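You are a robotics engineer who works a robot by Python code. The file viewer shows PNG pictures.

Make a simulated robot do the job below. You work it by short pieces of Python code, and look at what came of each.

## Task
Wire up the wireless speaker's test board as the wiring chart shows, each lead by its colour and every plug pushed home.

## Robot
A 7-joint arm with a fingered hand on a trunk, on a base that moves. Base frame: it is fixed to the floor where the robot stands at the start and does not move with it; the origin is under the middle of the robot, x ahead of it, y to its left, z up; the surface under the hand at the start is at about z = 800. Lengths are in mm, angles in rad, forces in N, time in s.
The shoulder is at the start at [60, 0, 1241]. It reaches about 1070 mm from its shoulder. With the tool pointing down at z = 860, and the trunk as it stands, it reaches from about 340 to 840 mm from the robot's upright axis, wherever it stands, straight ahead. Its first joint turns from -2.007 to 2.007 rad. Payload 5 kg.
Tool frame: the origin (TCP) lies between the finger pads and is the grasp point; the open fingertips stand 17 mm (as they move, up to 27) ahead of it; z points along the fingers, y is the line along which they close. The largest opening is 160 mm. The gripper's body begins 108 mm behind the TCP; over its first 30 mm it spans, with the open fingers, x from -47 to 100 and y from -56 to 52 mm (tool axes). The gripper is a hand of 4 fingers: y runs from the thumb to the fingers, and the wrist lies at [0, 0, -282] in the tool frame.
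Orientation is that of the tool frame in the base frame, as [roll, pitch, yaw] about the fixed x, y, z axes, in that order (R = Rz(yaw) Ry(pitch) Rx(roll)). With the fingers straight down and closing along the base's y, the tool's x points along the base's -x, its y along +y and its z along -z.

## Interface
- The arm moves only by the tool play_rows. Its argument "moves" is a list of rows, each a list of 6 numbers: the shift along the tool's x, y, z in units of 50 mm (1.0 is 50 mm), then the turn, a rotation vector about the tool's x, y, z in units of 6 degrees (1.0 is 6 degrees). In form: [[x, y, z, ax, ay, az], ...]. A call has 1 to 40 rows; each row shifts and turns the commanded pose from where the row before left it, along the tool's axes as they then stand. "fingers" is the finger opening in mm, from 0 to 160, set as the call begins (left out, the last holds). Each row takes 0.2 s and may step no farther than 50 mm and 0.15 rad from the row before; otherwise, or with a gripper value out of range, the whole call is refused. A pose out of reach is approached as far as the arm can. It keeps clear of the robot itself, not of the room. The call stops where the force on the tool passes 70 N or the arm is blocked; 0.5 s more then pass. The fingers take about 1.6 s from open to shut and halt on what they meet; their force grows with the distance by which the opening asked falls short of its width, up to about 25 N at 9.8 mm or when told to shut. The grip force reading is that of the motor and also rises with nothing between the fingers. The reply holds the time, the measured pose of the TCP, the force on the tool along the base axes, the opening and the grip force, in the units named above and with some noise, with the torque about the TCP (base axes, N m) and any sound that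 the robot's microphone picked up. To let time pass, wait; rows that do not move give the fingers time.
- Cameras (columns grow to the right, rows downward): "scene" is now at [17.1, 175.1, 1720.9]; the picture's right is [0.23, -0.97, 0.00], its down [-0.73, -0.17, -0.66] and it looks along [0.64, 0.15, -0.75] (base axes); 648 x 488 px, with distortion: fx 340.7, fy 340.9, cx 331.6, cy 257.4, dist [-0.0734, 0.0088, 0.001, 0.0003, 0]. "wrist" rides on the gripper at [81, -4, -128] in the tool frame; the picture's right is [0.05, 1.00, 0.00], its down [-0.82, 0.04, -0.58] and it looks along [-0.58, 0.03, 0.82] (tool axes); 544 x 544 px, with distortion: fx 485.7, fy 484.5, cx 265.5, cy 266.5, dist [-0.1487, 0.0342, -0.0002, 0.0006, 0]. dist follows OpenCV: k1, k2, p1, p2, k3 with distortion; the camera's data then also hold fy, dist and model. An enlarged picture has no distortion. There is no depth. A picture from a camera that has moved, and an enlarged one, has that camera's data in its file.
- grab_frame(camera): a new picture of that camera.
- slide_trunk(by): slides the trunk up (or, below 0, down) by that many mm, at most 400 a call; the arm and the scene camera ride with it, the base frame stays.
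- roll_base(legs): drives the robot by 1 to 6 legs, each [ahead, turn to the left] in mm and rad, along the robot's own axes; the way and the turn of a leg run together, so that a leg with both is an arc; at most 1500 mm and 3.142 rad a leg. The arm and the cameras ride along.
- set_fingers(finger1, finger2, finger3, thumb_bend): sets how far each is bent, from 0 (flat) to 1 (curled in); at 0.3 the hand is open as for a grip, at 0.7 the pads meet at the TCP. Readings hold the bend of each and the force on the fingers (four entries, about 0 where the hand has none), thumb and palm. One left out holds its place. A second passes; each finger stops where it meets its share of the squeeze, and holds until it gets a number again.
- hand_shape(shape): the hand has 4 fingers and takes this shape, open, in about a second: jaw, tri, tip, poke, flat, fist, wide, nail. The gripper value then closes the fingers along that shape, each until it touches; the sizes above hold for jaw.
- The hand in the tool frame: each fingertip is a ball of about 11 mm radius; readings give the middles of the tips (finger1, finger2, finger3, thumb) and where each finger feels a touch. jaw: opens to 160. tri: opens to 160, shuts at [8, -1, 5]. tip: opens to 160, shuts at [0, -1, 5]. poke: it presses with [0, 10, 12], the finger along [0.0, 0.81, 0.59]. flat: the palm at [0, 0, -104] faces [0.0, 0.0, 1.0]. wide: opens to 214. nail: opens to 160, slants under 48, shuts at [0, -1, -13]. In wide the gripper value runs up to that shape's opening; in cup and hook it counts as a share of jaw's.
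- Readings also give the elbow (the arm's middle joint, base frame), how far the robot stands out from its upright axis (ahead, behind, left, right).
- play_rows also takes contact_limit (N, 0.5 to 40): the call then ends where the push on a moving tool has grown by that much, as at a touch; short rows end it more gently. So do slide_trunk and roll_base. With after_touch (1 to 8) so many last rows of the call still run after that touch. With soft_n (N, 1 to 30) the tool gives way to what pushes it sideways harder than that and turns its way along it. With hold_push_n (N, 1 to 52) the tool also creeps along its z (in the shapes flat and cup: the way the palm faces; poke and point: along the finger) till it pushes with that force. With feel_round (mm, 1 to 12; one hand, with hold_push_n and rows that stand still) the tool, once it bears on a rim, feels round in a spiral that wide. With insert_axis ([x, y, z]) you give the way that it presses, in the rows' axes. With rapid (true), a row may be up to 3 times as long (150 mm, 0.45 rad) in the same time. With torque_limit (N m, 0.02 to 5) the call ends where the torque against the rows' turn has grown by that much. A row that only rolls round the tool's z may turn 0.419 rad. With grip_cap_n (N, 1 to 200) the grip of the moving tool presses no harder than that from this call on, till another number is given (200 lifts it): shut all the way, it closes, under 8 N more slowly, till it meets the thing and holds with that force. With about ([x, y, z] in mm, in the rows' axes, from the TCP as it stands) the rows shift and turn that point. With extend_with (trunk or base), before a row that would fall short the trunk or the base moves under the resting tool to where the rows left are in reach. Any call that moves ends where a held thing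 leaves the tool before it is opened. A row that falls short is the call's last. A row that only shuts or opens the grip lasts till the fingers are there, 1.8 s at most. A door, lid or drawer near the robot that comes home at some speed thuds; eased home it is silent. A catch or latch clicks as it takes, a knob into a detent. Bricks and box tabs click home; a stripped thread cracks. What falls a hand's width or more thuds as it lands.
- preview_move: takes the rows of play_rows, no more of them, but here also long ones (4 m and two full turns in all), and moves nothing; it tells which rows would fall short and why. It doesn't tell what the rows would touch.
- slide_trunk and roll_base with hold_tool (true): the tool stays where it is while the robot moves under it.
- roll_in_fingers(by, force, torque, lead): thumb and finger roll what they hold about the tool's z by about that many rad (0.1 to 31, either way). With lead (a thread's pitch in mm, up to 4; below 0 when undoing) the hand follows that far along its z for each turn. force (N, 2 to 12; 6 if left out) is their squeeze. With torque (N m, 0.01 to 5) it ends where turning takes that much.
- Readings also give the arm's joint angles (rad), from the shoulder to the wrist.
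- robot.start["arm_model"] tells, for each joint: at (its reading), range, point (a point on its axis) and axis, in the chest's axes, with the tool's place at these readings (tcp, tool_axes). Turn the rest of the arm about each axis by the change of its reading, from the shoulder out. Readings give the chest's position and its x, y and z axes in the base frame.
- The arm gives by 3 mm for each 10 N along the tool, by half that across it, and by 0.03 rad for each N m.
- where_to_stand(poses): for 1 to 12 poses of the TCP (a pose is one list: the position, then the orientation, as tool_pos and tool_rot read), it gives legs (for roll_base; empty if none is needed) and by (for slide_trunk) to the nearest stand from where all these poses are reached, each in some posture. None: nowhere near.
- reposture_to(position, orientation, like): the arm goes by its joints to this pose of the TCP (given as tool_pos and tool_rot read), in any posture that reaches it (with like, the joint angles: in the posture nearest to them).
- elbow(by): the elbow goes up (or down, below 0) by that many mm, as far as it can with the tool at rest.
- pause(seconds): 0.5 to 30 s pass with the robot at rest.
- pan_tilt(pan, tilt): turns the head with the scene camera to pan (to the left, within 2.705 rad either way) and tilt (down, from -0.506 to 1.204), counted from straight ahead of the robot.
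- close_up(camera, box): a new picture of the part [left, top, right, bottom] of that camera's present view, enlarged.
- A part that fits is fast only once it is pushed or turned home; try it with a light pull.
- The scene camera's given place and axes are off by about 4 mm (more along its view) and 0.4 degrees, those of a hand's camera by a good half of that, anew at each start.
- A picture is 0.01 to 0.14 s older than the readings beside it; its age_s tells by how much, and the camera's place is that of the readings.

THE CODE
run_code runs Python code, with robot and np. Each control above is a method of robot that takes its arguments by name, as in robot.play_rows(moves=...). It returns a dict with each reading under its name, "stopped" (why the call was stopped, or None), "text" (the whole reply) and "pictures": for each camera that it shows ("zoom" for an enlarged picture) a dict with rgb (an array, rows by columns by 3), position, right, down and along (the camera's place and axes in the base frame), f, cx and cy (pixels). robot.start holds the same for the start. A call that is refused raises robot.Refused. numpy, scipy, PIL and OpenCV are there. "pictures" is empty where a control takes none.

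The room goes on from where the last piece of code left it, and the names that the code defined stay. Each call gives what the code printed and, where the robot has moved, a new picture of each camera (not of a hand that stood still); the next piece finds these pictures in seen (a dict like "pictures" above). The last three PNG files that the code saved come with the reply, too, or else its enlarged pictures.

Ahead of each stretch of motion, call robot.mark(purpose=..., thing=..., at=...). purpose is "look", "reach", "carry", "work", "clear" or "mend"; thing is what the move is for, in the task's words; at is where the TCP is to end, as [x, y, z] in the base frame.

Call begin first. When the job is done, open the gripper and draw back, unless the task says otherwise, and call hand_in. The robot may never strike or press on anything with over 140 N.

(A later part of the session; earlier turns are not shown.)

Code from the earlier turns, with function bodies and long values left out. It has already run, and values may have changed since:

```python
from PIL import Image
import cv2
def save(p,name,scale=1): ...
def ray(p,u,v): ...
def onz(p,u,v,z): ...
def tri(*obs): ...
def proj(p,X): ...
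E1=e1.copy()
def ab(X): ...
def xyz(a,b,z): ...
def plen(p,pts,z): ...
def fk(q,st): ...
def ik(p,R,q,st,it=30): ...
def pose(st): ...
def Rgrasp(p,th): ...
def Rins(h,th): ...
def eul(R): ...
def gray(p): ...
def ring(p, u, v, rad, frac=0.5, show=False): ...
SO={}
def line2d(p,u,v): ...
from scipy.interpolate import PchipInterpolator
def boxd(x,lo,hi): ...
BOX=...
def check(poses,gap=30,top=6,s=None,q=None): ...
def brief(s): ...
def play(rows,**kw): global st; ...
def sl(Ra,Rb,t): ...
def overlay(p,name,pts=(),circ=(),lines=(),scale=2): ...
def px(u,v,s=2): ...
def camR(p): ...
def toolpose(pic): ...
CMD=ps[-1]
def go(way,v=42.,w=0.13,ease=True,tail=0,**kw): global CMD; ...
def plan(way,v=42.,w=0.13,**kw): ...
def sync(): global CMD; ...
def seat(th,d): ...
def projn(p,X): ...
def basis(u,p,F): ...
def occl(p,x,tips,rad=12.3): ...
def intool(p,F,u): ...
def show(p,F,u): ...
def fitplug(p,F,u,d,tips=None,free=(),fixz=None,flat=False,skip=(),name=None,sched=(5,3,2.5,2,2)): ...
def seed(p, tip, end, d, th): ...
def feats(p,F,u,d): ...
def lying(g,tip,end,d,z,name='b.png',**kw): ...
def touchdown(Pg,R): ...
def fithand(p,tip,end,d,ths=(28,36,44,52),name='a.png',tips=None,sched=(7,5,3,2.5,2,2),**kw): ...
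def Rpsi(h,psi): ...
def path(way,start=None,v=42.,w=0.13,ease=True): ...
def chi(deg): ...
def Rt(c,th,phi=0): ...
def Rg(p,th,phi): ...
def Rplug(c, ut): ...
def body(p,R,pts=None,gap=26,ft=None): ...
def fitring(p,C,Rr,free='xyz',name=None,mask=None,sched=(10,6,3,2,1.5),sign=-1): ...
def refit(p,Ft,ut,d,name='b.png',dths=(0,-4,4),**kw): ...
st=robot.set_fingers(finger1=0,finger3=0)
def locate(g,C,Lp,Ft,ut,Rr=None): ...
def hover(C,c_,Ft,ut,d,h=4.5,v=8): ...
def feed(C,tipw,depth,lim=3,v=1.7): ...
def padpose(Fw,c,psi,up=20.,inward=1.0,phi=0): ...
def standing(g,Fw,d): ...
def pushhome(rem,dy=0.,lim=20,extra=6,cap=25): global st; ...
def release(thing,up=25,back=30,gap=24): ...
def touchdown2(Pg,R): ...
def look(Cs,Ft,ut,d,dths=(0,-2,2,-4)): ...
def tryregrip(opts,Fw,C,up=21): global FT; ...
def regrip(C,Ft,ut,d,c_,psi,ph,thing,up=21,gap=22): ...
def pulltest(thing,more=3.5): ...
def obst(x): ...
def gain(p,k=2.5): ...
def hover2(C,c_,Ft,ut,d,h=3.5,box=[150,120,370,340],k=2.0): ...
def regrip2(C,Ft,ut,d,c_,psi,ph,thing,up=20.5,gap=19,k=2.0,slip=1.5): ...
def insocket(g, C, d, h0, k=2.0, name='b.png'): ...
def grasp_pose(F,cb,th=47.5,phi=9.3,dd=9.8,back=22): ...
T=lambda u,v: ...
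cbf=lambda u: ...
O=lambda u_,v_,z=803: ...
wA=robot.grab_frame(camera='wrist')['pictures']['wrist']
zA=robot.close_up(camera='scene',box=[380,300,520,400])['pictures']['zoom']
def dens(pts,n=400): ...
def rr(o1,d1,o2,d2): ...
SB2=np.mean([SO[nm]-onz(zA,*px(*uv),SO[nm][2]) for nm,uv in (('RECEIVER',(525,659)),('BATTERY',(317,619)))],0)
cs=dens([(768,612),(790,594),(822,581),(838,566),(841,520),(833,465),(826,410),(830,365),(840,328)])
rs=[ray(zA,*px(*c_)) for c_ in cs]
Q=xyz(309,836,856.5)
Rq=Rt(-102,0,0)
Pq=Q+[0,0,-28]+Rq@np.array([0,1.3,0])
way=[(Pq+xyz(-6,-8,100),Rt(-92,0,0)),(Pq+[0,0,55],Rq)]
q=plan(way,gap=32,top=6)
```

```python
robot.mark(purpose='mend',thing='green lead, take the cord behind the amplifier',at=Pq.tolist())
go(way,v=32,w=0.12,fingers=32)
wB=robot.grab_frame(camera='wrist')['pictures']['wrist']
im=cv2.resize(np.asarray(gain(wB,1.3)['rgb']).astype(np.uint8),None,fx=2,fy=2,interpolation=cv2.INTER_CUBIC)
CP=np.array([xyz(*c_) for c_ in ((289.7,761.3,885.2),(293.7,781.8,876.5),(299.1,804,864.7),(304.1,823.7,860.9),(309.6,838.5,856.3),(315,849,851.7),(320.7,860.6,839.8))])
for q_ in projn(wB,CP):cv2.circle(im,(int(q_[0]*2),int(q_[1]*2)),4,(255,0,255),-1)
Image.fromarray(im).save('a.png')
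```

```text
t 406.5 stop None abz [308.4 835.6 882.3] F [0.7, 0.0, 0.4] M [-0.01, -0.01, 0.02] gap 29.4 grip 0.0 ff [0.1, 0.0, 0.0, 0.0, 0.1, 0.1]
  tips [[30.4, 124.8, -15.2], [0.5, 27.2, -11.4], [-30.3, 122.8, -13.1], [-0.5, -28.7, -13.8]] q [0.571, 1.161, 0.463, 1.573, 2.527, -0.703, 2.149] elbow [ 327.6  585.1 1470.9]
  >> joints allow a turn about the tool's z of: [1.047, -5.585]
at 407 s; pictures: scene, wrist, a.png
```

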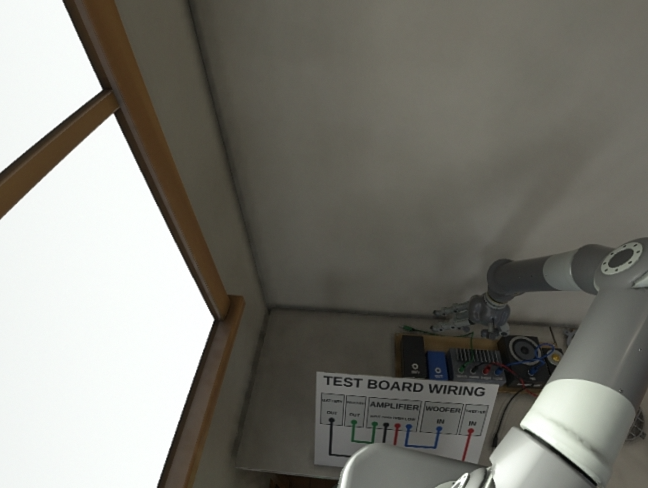

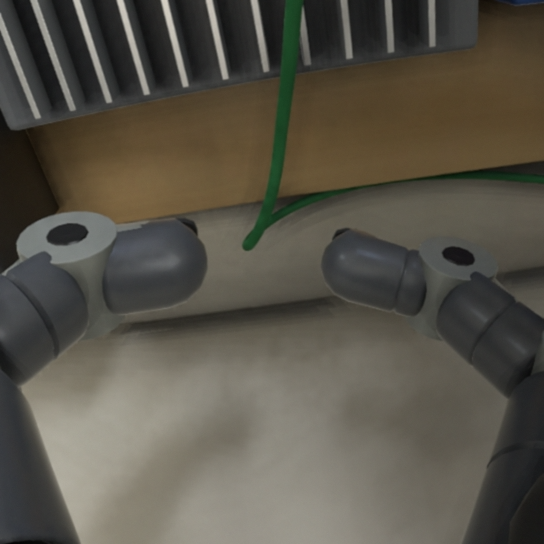

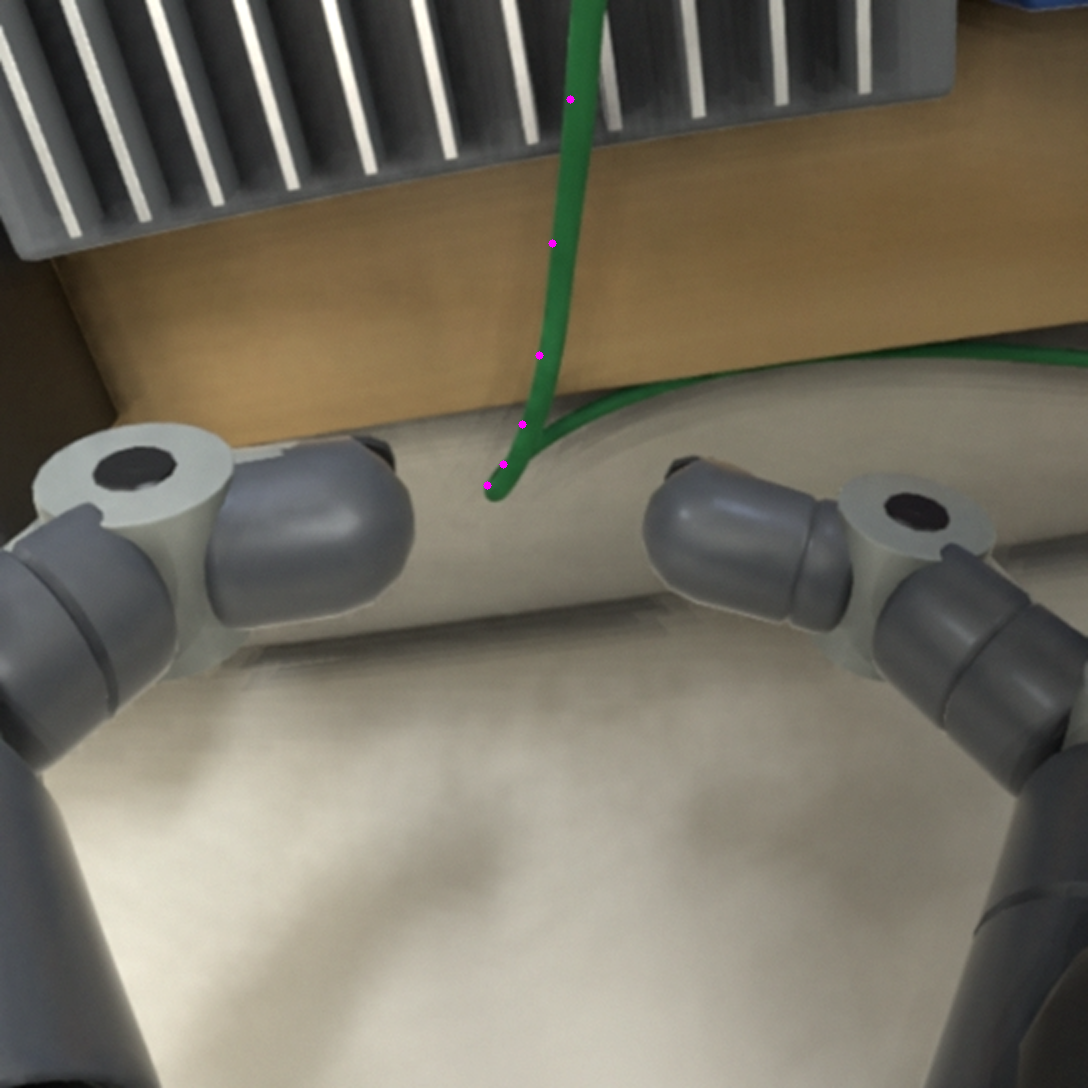

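```python
sync();Pq=xyz(307.5,834,827)+Rq@np.array([0,1.3,0])
go([(Pq+[0,0,8],Rq),(Pq,Rq)],v=14,tail=0)
w1=robot.grab_frame(camera='wrist')['pictures']['wrist'];save(gain(w1,1.3),'a.png',1.5)
if np.linalg.norm(st['wrist_force'])<2.5:
    play([[0]*6],fingers=0,grip_cap_n=3)
```

```text
t 407.9 stop None abz [306.7 834.9 827.7] F [-0.3, -0.5, 0.6] M [0.0, 0.04, 0.03] gap 29.4 grip 0.1 ff [0.1, 0.0, 0.0, 0.0, 0.0, 0.2]
  tips [[30.4, 124.8, -15.2], [0.5, 27.2, -11.4], [-30.3, 122.8, -13.1], [-0.5, -28.7, -13.8]] q [0.536, 1.274, 0.419, 1.494, 2.484, -0.646, 2.143] elbow [ 325.3  602.6 1427. ]
  >> joints allow a turn about the tool's z of: [1.047, -5.585]
t 409.6 stop None abz [306.5 834.8 828.1] F [-0.2, -0.5, 0.3] M [0.01, -0.03, 0.03] gap 0.0 grip 3.1 ff [0.0, 0.0, 0.0, 0.1, 0.1, 0.0]
  tips [[30.4, 124.8, -15.2], [0.8, 7.3, -11.5], [-29.4, 122.2, -11.9], [0.4, -12.9, -12.6]] q [0.536, 1.272, 0.419, 1.496, 2.484, -0.644, 2.145] elbow [ 323.2  601.5 1428.4]
  >> mean force: [0.16, 0.15, 0.05]
  >> joints allow a turn about the tool's z of: [1.047, -5.585]
at 410 s; pictures: scene, wrist, a.png
```

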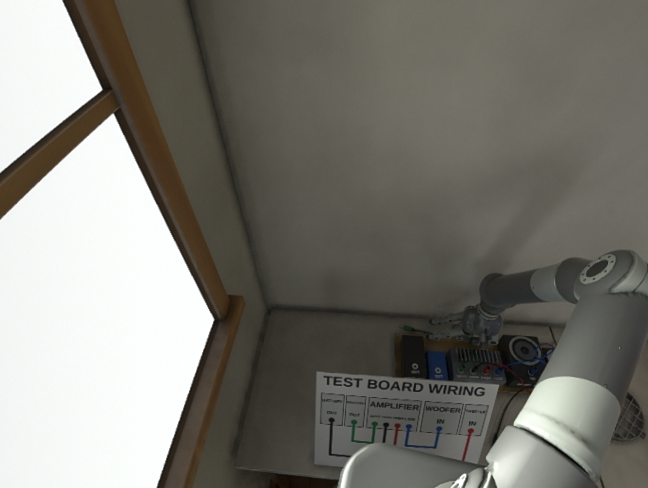

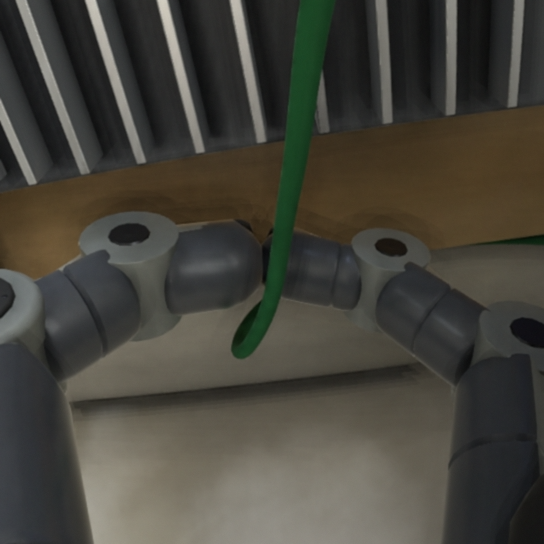

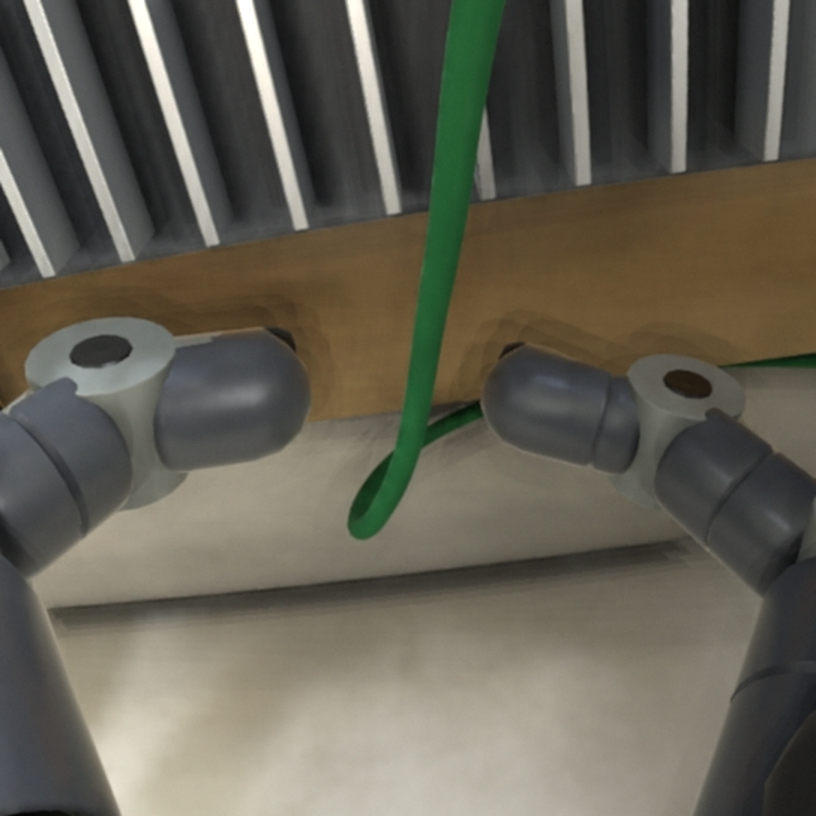

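```python
sync()
way=[(xyz(298,834,885),Rt(-100,0,0)),(xyz(240,835,925),Rt(-82,0,0)),(xyz(150,828,935),Rt(-48,0,0))]
q=plan(way,gap=2,top=5)
robot.mark(purpose='mend',thing='green lead, lead its loose end out to the free table',at=xyz(-55,735,950).tolist())
go(way,v=28,w=0.11)
z=robot.close_up(camera='scene',box=[350,290,500,400])['pictures']['zoom'];save(gain(z,1.6),'a.png',2)
```

```text
10 rows; ikerr 0.0 q [0.48, 1.07, 0.67, 1.78, 2.31, -0.8, 1.71] elbow [ 285.4  598.1 1508. ]
   [((12.1, 0), ('f1n', 'bat')), ((14.7, 0), ('thm', 'fins')), ((15.4, 0), ('f1', 'bat')), ((15.6, 0), ('thm', 'amp')), ((20.7, 0), ('thk', 'fins'))]
t 412.4 stop None abz [150.2 829.8 934.9] F [-0.1, -0.4, 0.4] M [-0.01, 0.0, -0.01] gap 0.0 grip 3.2 ff [0.0, 0.1, 0.0, 0.0, 0.1, 0.0]
  tips [[29.4, 109.8, -4.5], [0.2, 5.7, -11.8], [-29.5, 110.7, -4.2], [0.3, -11.7, -14.1]] q [0.482, 1.075, 0.679, 1.785, 2.297, -0.808, 1.719] elbow [ 289.4  599.7 1508.3]
  >> joints allow a turn about the tool's z of: [1.745, -5.061]
at 412 s; pictures: scene, wrist, a.png
```

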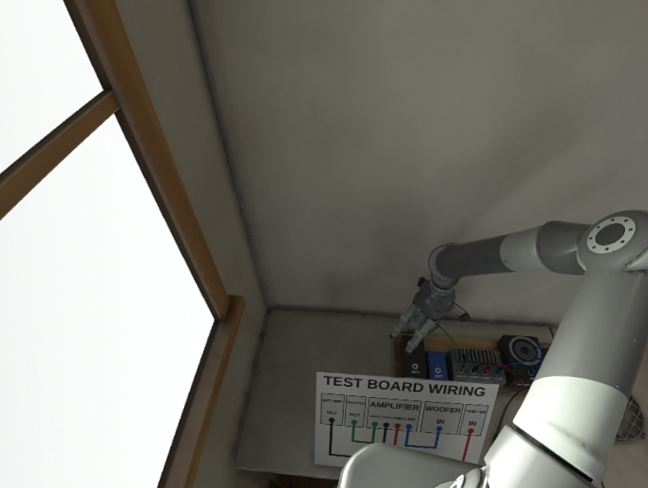

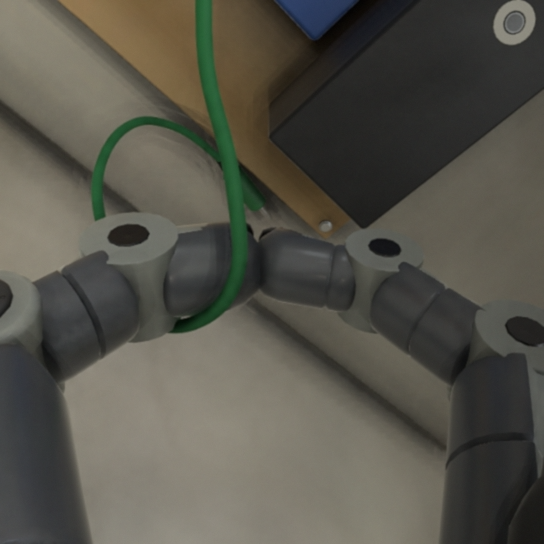

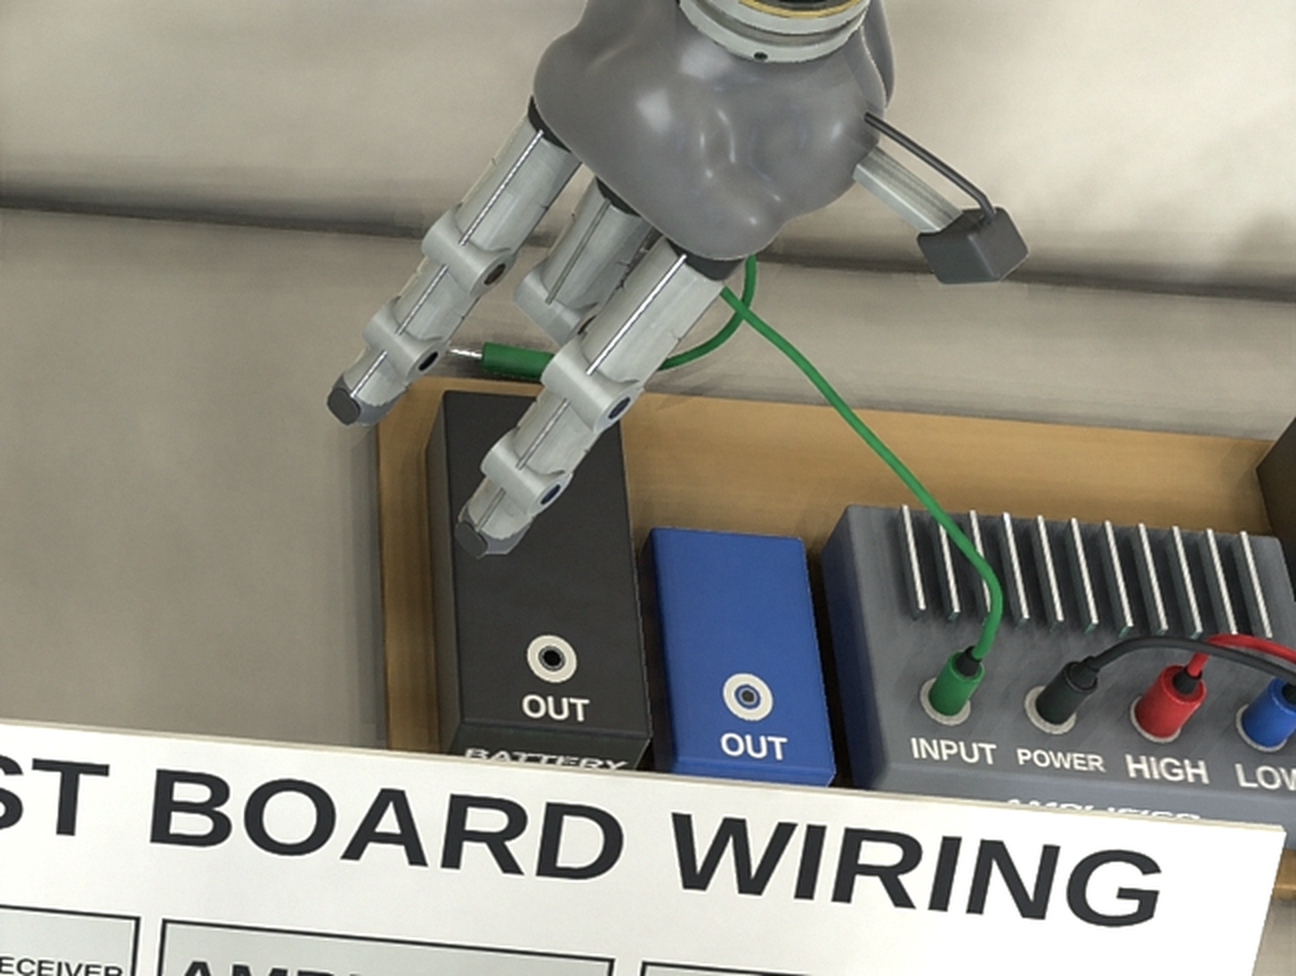

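```python
way=[(xyz(75,818,968),Rt(-25,0,0)),(xyz(5,785,972),Rt(-10,0,0))]
q=plan(way,gap=2,top=5)
go(way,v=5,w=0.03,ease=False,contact_limit=3.5)
z=robot.close_up(camera='scene',box=[330,290,480,400])['pictures']['zoom'];save(gain(z,1.6),'a.png',2)
```

```text
7 rows; ikerr 0.0 q [0.35, 1.04, 0.84, 1.93, 2.21, -0.9, 1.48] elbow [ 237.2  614.6 1524.1]
   [((40.8, 0), ('box', 'back')), ((42.5, 0), ('palm', 'back')), ((45.6, 1), ('thk', 'back')), ((49.6, 0), ('fore', 'back')), ((55.6, 1), ('thb', 'back'))]
t 419.5 stop None abz [  4.3 786.2 972.2] F [0.2, -2.1, -0.4] M [0.07, 0.0, -0.06] gap 0.0 grip 3.7 ff [0.0, 0.0, 0.0, 0.1, 0.0, 0.1]
  tips [[29.4, 109.8, -4.5], [0.2, 5.7, -11.8], [-29.5, 110.7, -4.2], [0.3, -11.7, -14.1]] q [0.342, 1.028, 0.834, 1.937, 2.213, -0.89, 1.471] elbow [ 235.   615.6 1528.7]
  >> joints allow a turn about the tool's z of: [2.094, -4.887]
at 420 s; pictures: scene, wrist, a.png
```

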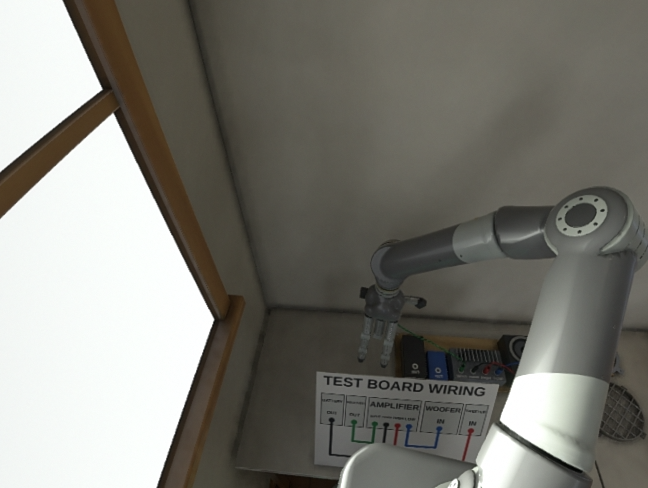

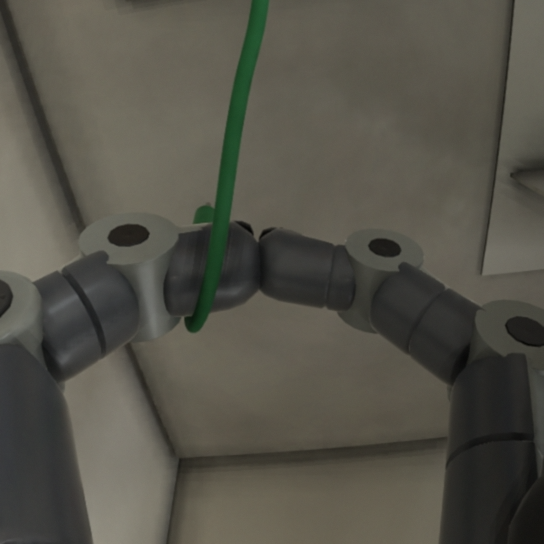

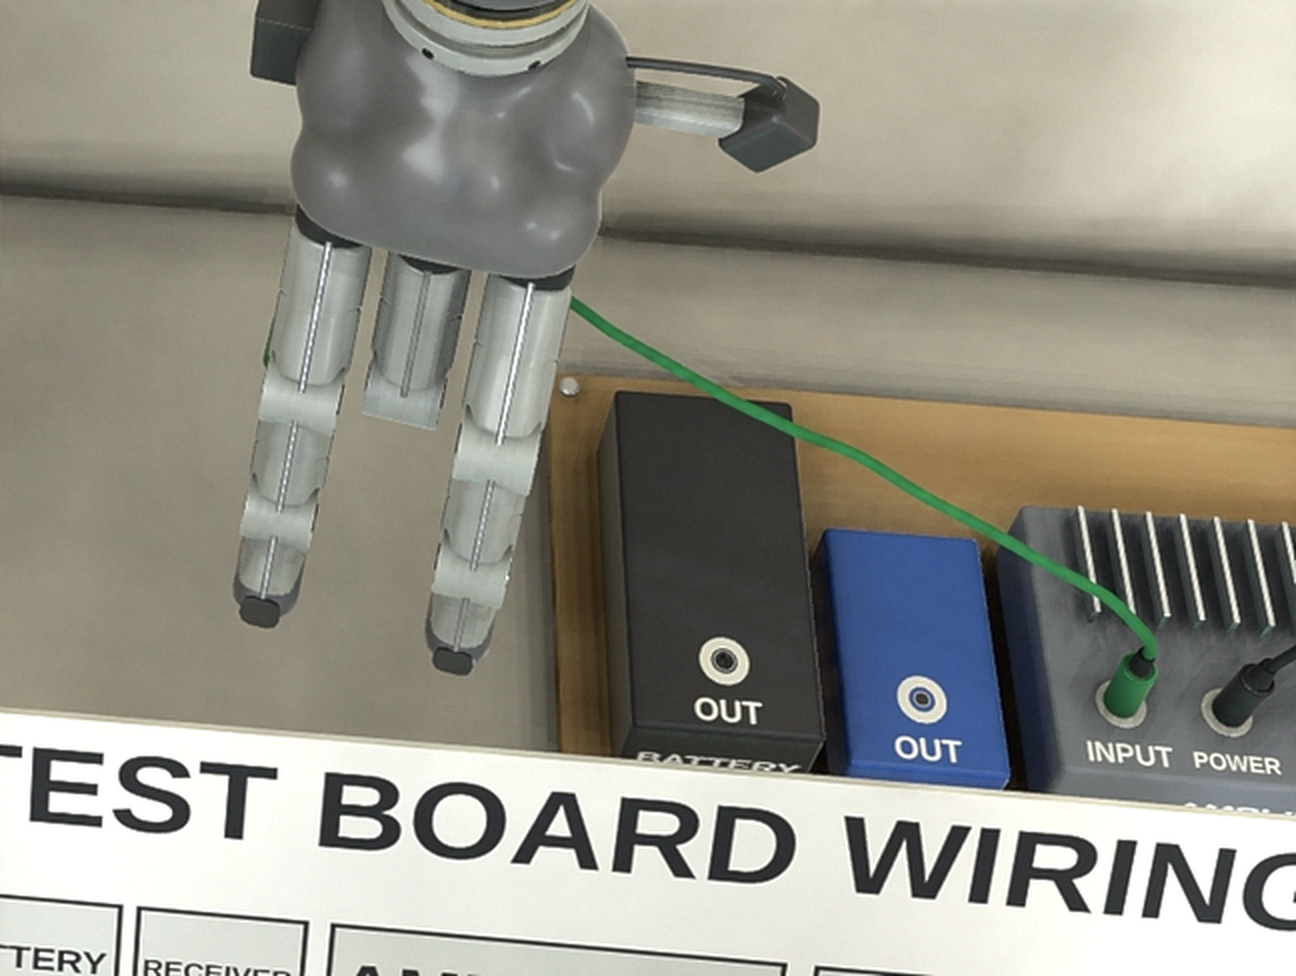

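```python
w=robot.close_up(camera='wrist',box=[150,170,330,350])['pictures']['zoom'];save(gain(w,1.5),'b.png',2)
z2=robot.close_up(camera='scene',box=[345,305,405,365])['pictures']['zoom'];save(gain(z2,1.6),'a.png',2)
o,d_=ray(seen['wrist'],204,209)
print([ab(o+d_*t).round(0).tolist() for t in (200,230,260,290,320)])
o2,d2=ray(z,*px(268,362));a_,e_=rr(o,d_,o2+SB2,d2);print(ab(a_),e_)
```

```text
[[-7.0, 810.0, 925.0], [-20.0, 816.0, 899.0], [-34.0, 821.0, 873.0], [-48.0, 827.0, 847.0], [-61.0, 832.0, 821.0]]
[-44.3 825.5 853.3] 0.2060190269681756
at 422 s; pictures: b.png, a.png
```

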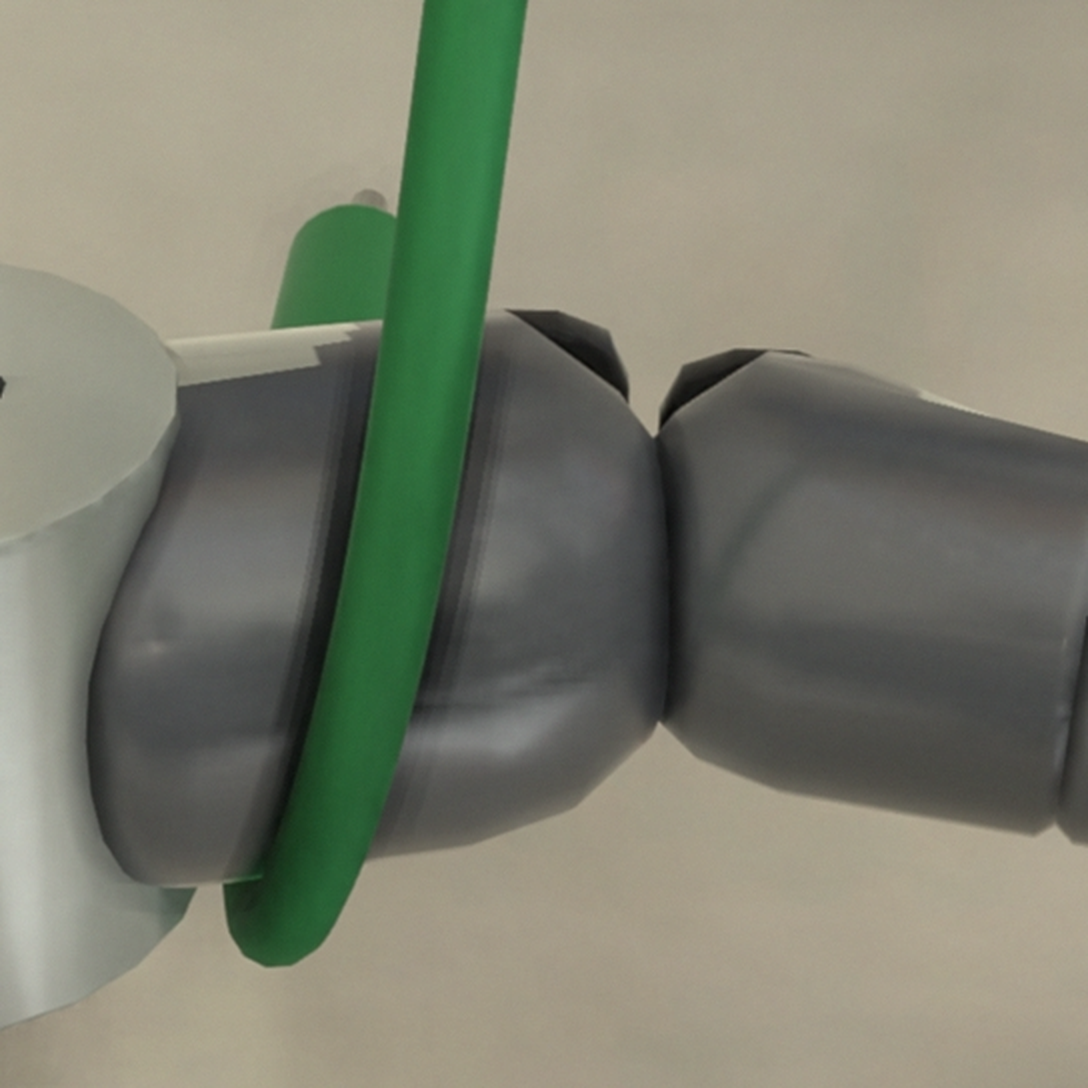

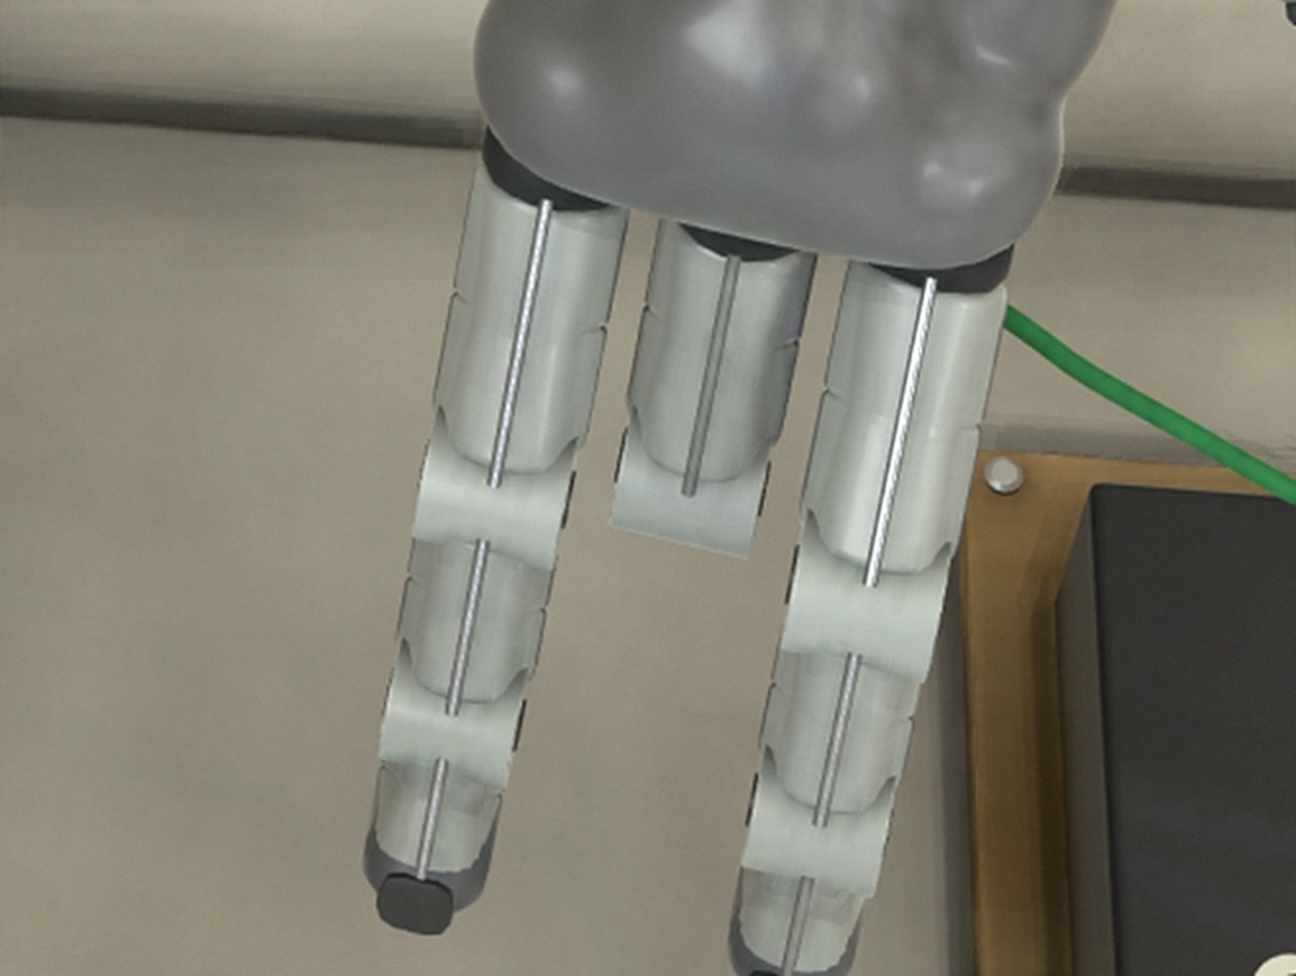

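```python
w=robot.grab_frame(camera='wrist')['pictures']['wrist']
g=robot.close_up(camera='wrist',box=[444,120,544,240])['pictures']['zoom'];save(gain(g,1.3),'a.png',1.5)
g2=robot.close_up(camera='wrist',box=[150,150,330,330])['pictures']['zoom'];save(gain(g2,1.3),'b.png',1)
print(ab(onz(w,511,174,803)))
def ona(p,u,v,a_):
    o,d_=ray(p,u,v);return o+d_*(a_-o@E1)/(d_@E1)
for uv in ((511,174),(528,184),(543,193)):print(ab(ona(w,*uv,-68)),ab(ona(w,*uv,-72)))
```

```text
[-66.2 623.8 803. ]
[-68.  622.1 799.4] [-72.  618.1 791.6]
[-68.  617.3 816.1] [-72.  613.2 808.7]
[-68.  613.4 830. ] [-72.  609.2 822.9]
at 422 s; pictures: a.png, b.png
```

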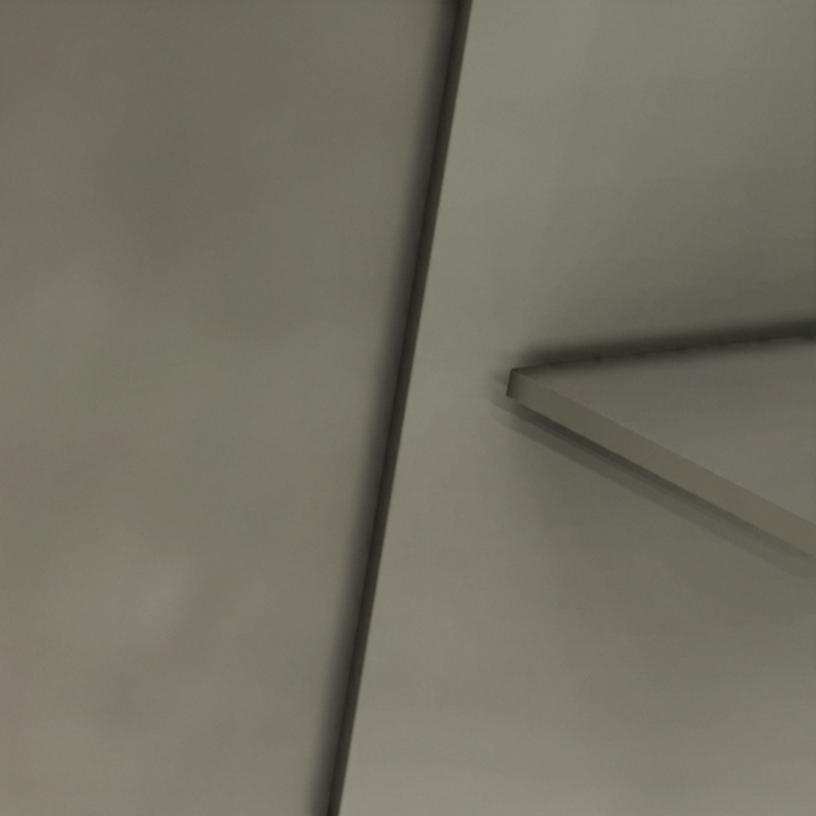

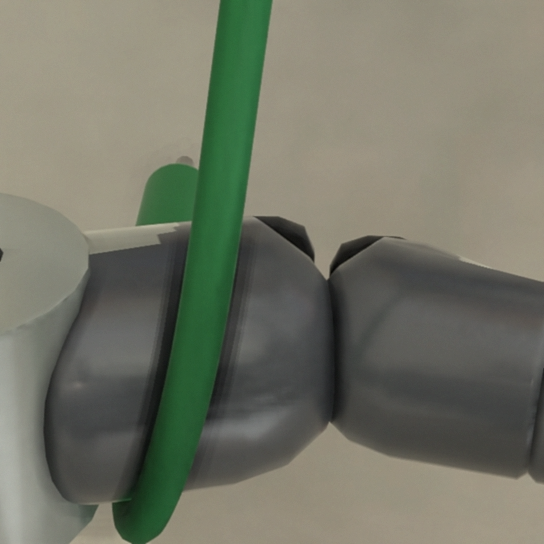

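```python
BOX.pop('strutL')
for i,(bb,zz_) in enumerate(((624,830),(615,860),(606,890),(598,920),(589,950),(581,980),(572,1010))):BOX['strut%d'%i]=((-73,540,803),(-63,bb,zz_))
FT=(110,-4)
way=[(xyz(-42,735,958),Rt(10,0,0)),(xyz(-46,729,916),Rt(12,0,0))]
q=plan(way,gap=2,top=5)
go(way,v=5,w=0.04,ease=False,contact_limit=4)
z=robot.close_up(camera='scene',box=[320,300,470,400])['pictures']['zoom'];save(gain(z,1.6),'a.png',2)
```

```text
5 rows; ikerr 0.0 q [0.23, 1.13, 0.8, 2.02, 1.96, -0.84, 1.4] elbow [ 205.7  642.2 1489.5]
   [((9.1, 4), ('f3', 'strut3')), ((17.2, 4), ('f3', 'strut4')), ((22.1, 4), ('f3', 'strut2')), ((24.8, 4), ('f3', 'strut5')), ((33.4, 4), ('f3', 'strut6'))]
t 427.4 stop None abz [-46.9 730.2 915.9] F [0.1, -0.2, 0.1] M [0.0, 0.03, 0.0] gap 0.0 grip 2.9 ff [0.1, 0.1, 0.0, 0.1, 0.0, 0.0]
  tips [[29.4, 109.8, -4.5], [0.2, 5.7, -11.8], [-29.5, 110.7, -4.2], [0.3, -11.7, -14.1]] q [0.236, 1.136, 0.803, 2.018, 1.953, -0.843, 1.401] elbow [ 205.3  641.2 1487.2]
  >> joints allow a turn about the tool's z of: [2.443, -4.538]
at 428 s; pictures: scene, wrist, a.png
```

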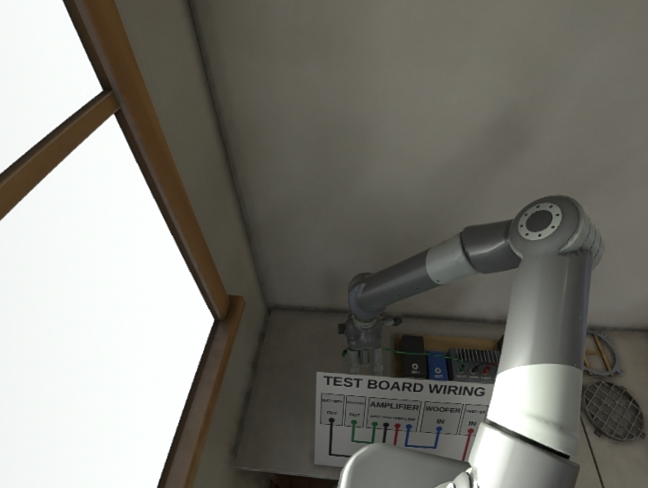

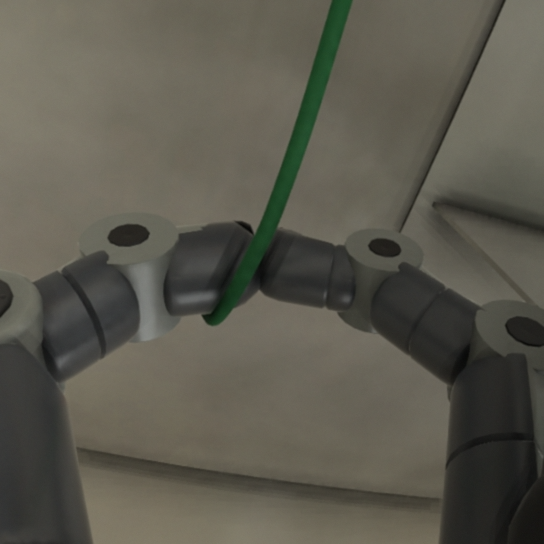

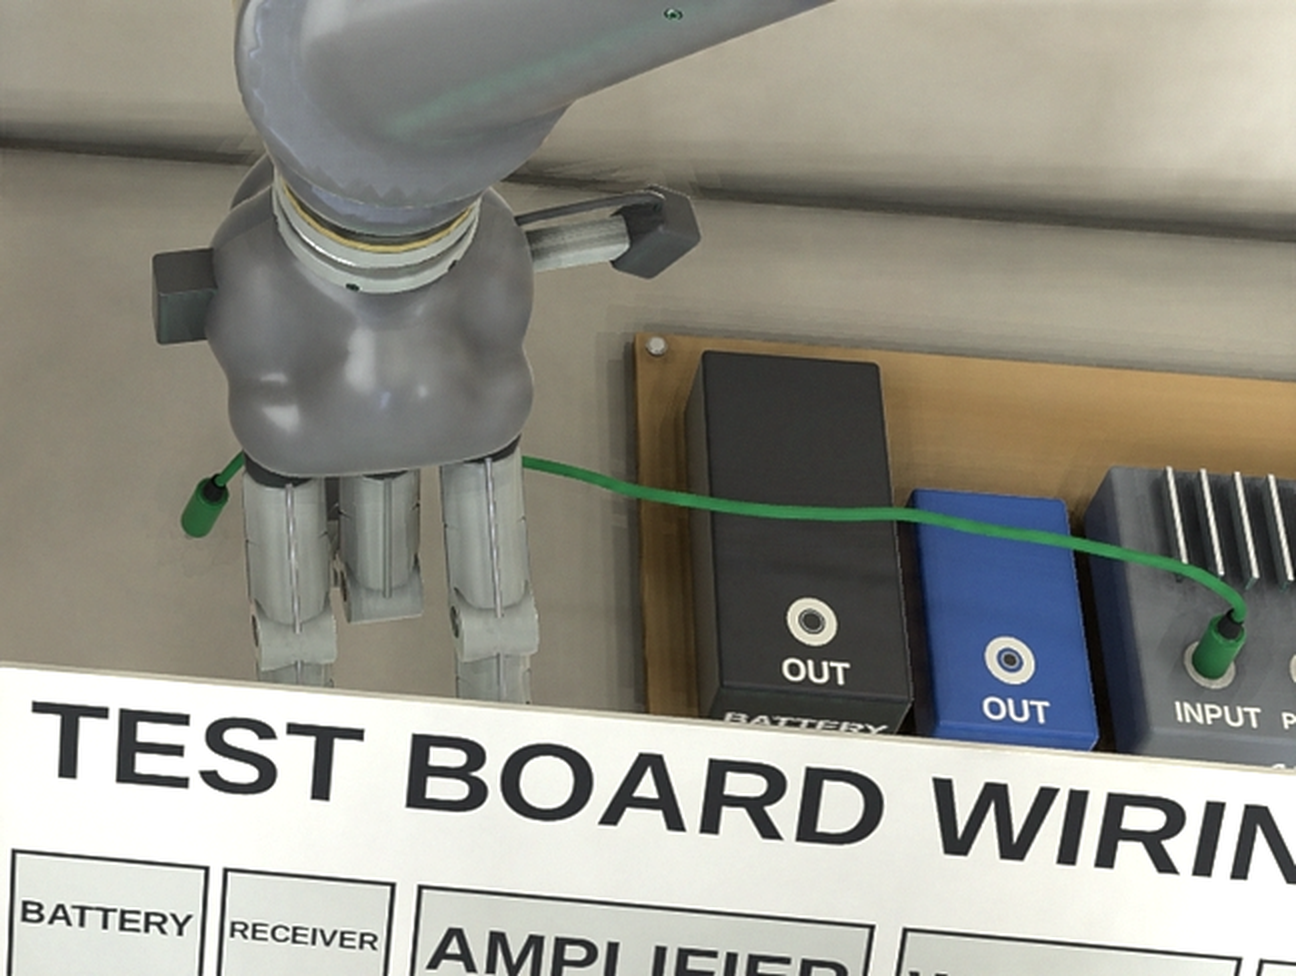

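```python
print(ab(onz(z,*px(196,533),822)+SB2))
way=[(xyz(-43,732,895),Rt(12,0,0)),(xyz(-18,750,864),Rt(8,0,0)),(xyz(6,764,846),Rt(3,0,0))]
q=plan(way,gap=2,top=5);FT=None;check([way[-1]],q=q,gap=70,top=5)
go(way,v=12,w=0.08)
z=robot.close_up(camera='scene',box=[320,300,470,400])['pictures']['zoom'];save(gain(z,1.6),'a.png',2)
```

```text
[-98.  749.5 822. ]
4 rows; ikerr 0.0 q [0.28, 1.28, 0.7, 1.87, 1.87, -0.77, 1.42] elbow [ 229.   653.9 1434.6]
   [((10.6, 0), ('f3', 'strut2')), ((11.8, 0), ('f3', 'strut3')), ((19.7, 0), ('f3', 'strut4')), ((22.0, 1), ('f3', 'strut1')), ((27.2, 0), ('f3', 'strut5'))]
1 rows; ikerr 0.0 q [0.28, 1.28, 0.7, 1.87, 1.87, -0.77, 1.42] elbow [ 229.   653.9 1434.6]
   [((39.8, 0), ('f3n', 'strut1')), ((40.3, 0), ('f3', 'strut1')), ((43.1, 0), ('f3n', 'strut2')), ((45.0, 0), ('f3', 'strut2')), ((45.4, 0), ('f3', 'strut0'))]
t 432.7 stop None abz [  5.8 764.  846.6] F [-0.1, 0.0, 0.1] M [0.0, 0.04, -0.02] gap 0.0 grip 3.0 ff [0.0, 0.0, 0.1, 0.0, 0.1, 0.0]
  tips [[29.4, 109.8, -4.5], [0.2, 5.7, -11.8], [-29.5, 110.7, -4.2], [0.3, -11.7, -14.1]] q [0.284, 1.278, 0.712, 1.871, 1.88, -0.792, 1.407] elbow [ 232.5  654.5 1430.2]
  >> joints allow a turn about the tool's z of: [2.443, -4.538]
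at 433 s; pictures: scene, wrist, a.png
```

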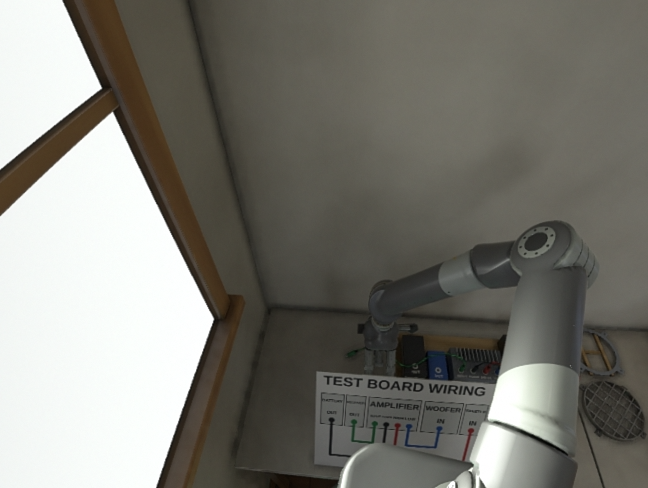

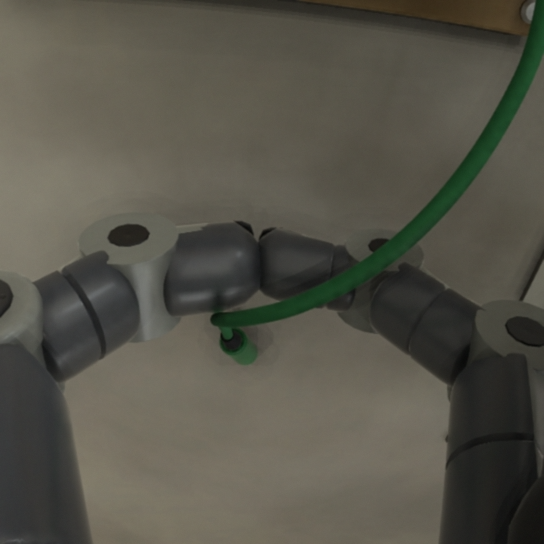

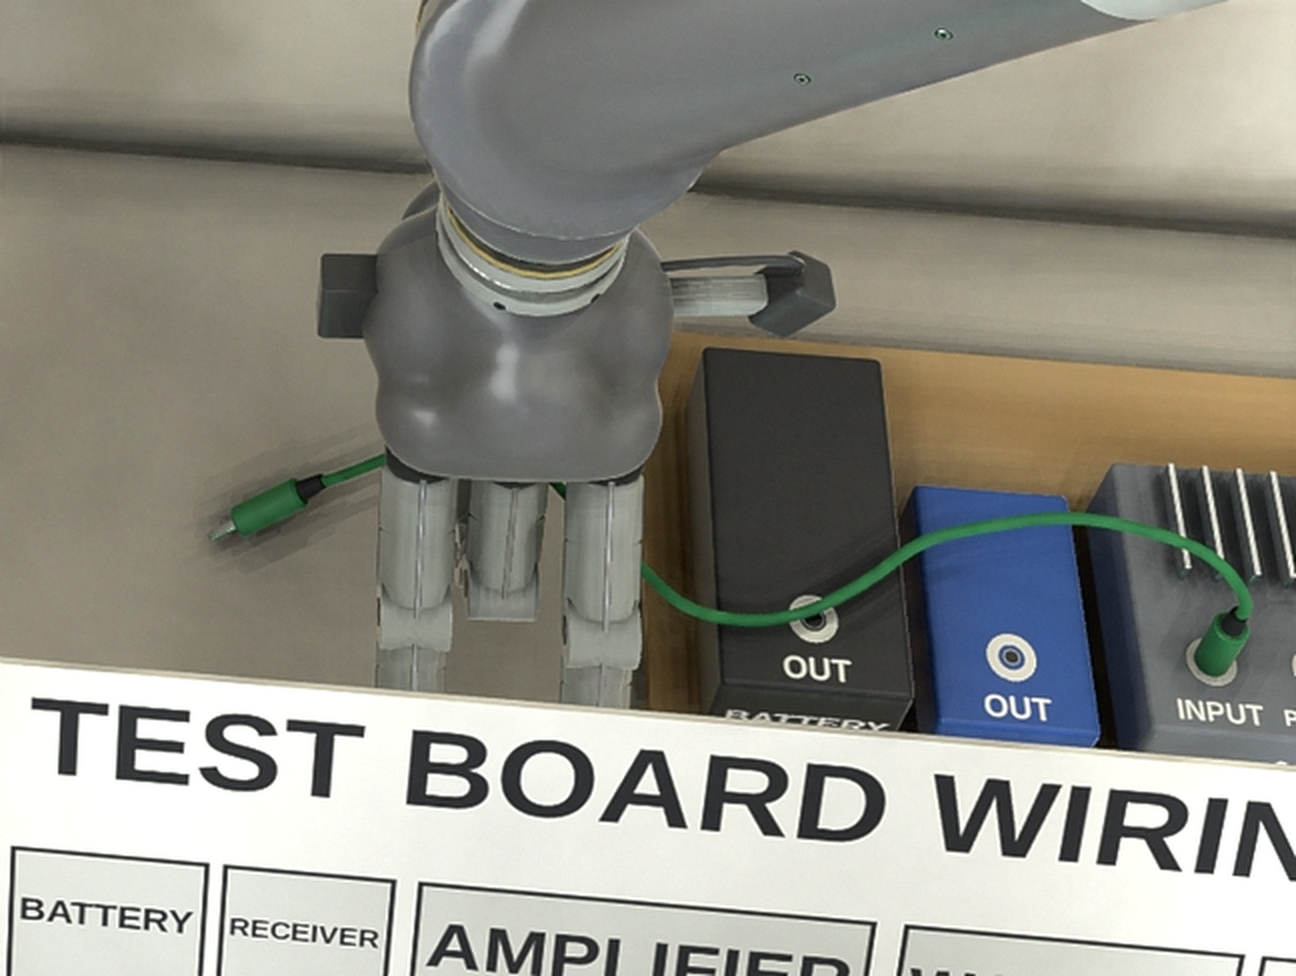

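```python
robot.mark(purpose='clear',thing='green lead, let go of the cord',at=xyz(-10,770,960).tolist())
play([[0]*6]*2,fingers=75)
z=robot.close_up(camera='scene',box=[320,300,470,400])['pictures']['zoom'];save(gain(z,1.6),'a.png',2)
```

```text
t 434.3 stop None abz [  5.3 764.  846.9] F [0.4, -0.4, -0.7] M [-0.01, -0.03, 0.04] gap 74.6 grip 0.0 ff [0.0, 0.0, 0.0, 0.0, 0.0, 0.0]
  tips [[29.9, 125.4, -15.2], [0.2, 47.7, 6.1], [-30.8, 120.9, -11.3], [-0.3, -50.4, 3.7]] q [0.283, 1.276, 0.712, 1.873, 1.878, -0.792, 1.408] elbow [ 233.4  650.2 1432.4]
  >> mean force: [-0.06, -0.04, -0.06]
  >> joints allow a turn about the tool's z of: [2.443, -4.538]
at 435 s; pictures: scene, wrist, a.png
```

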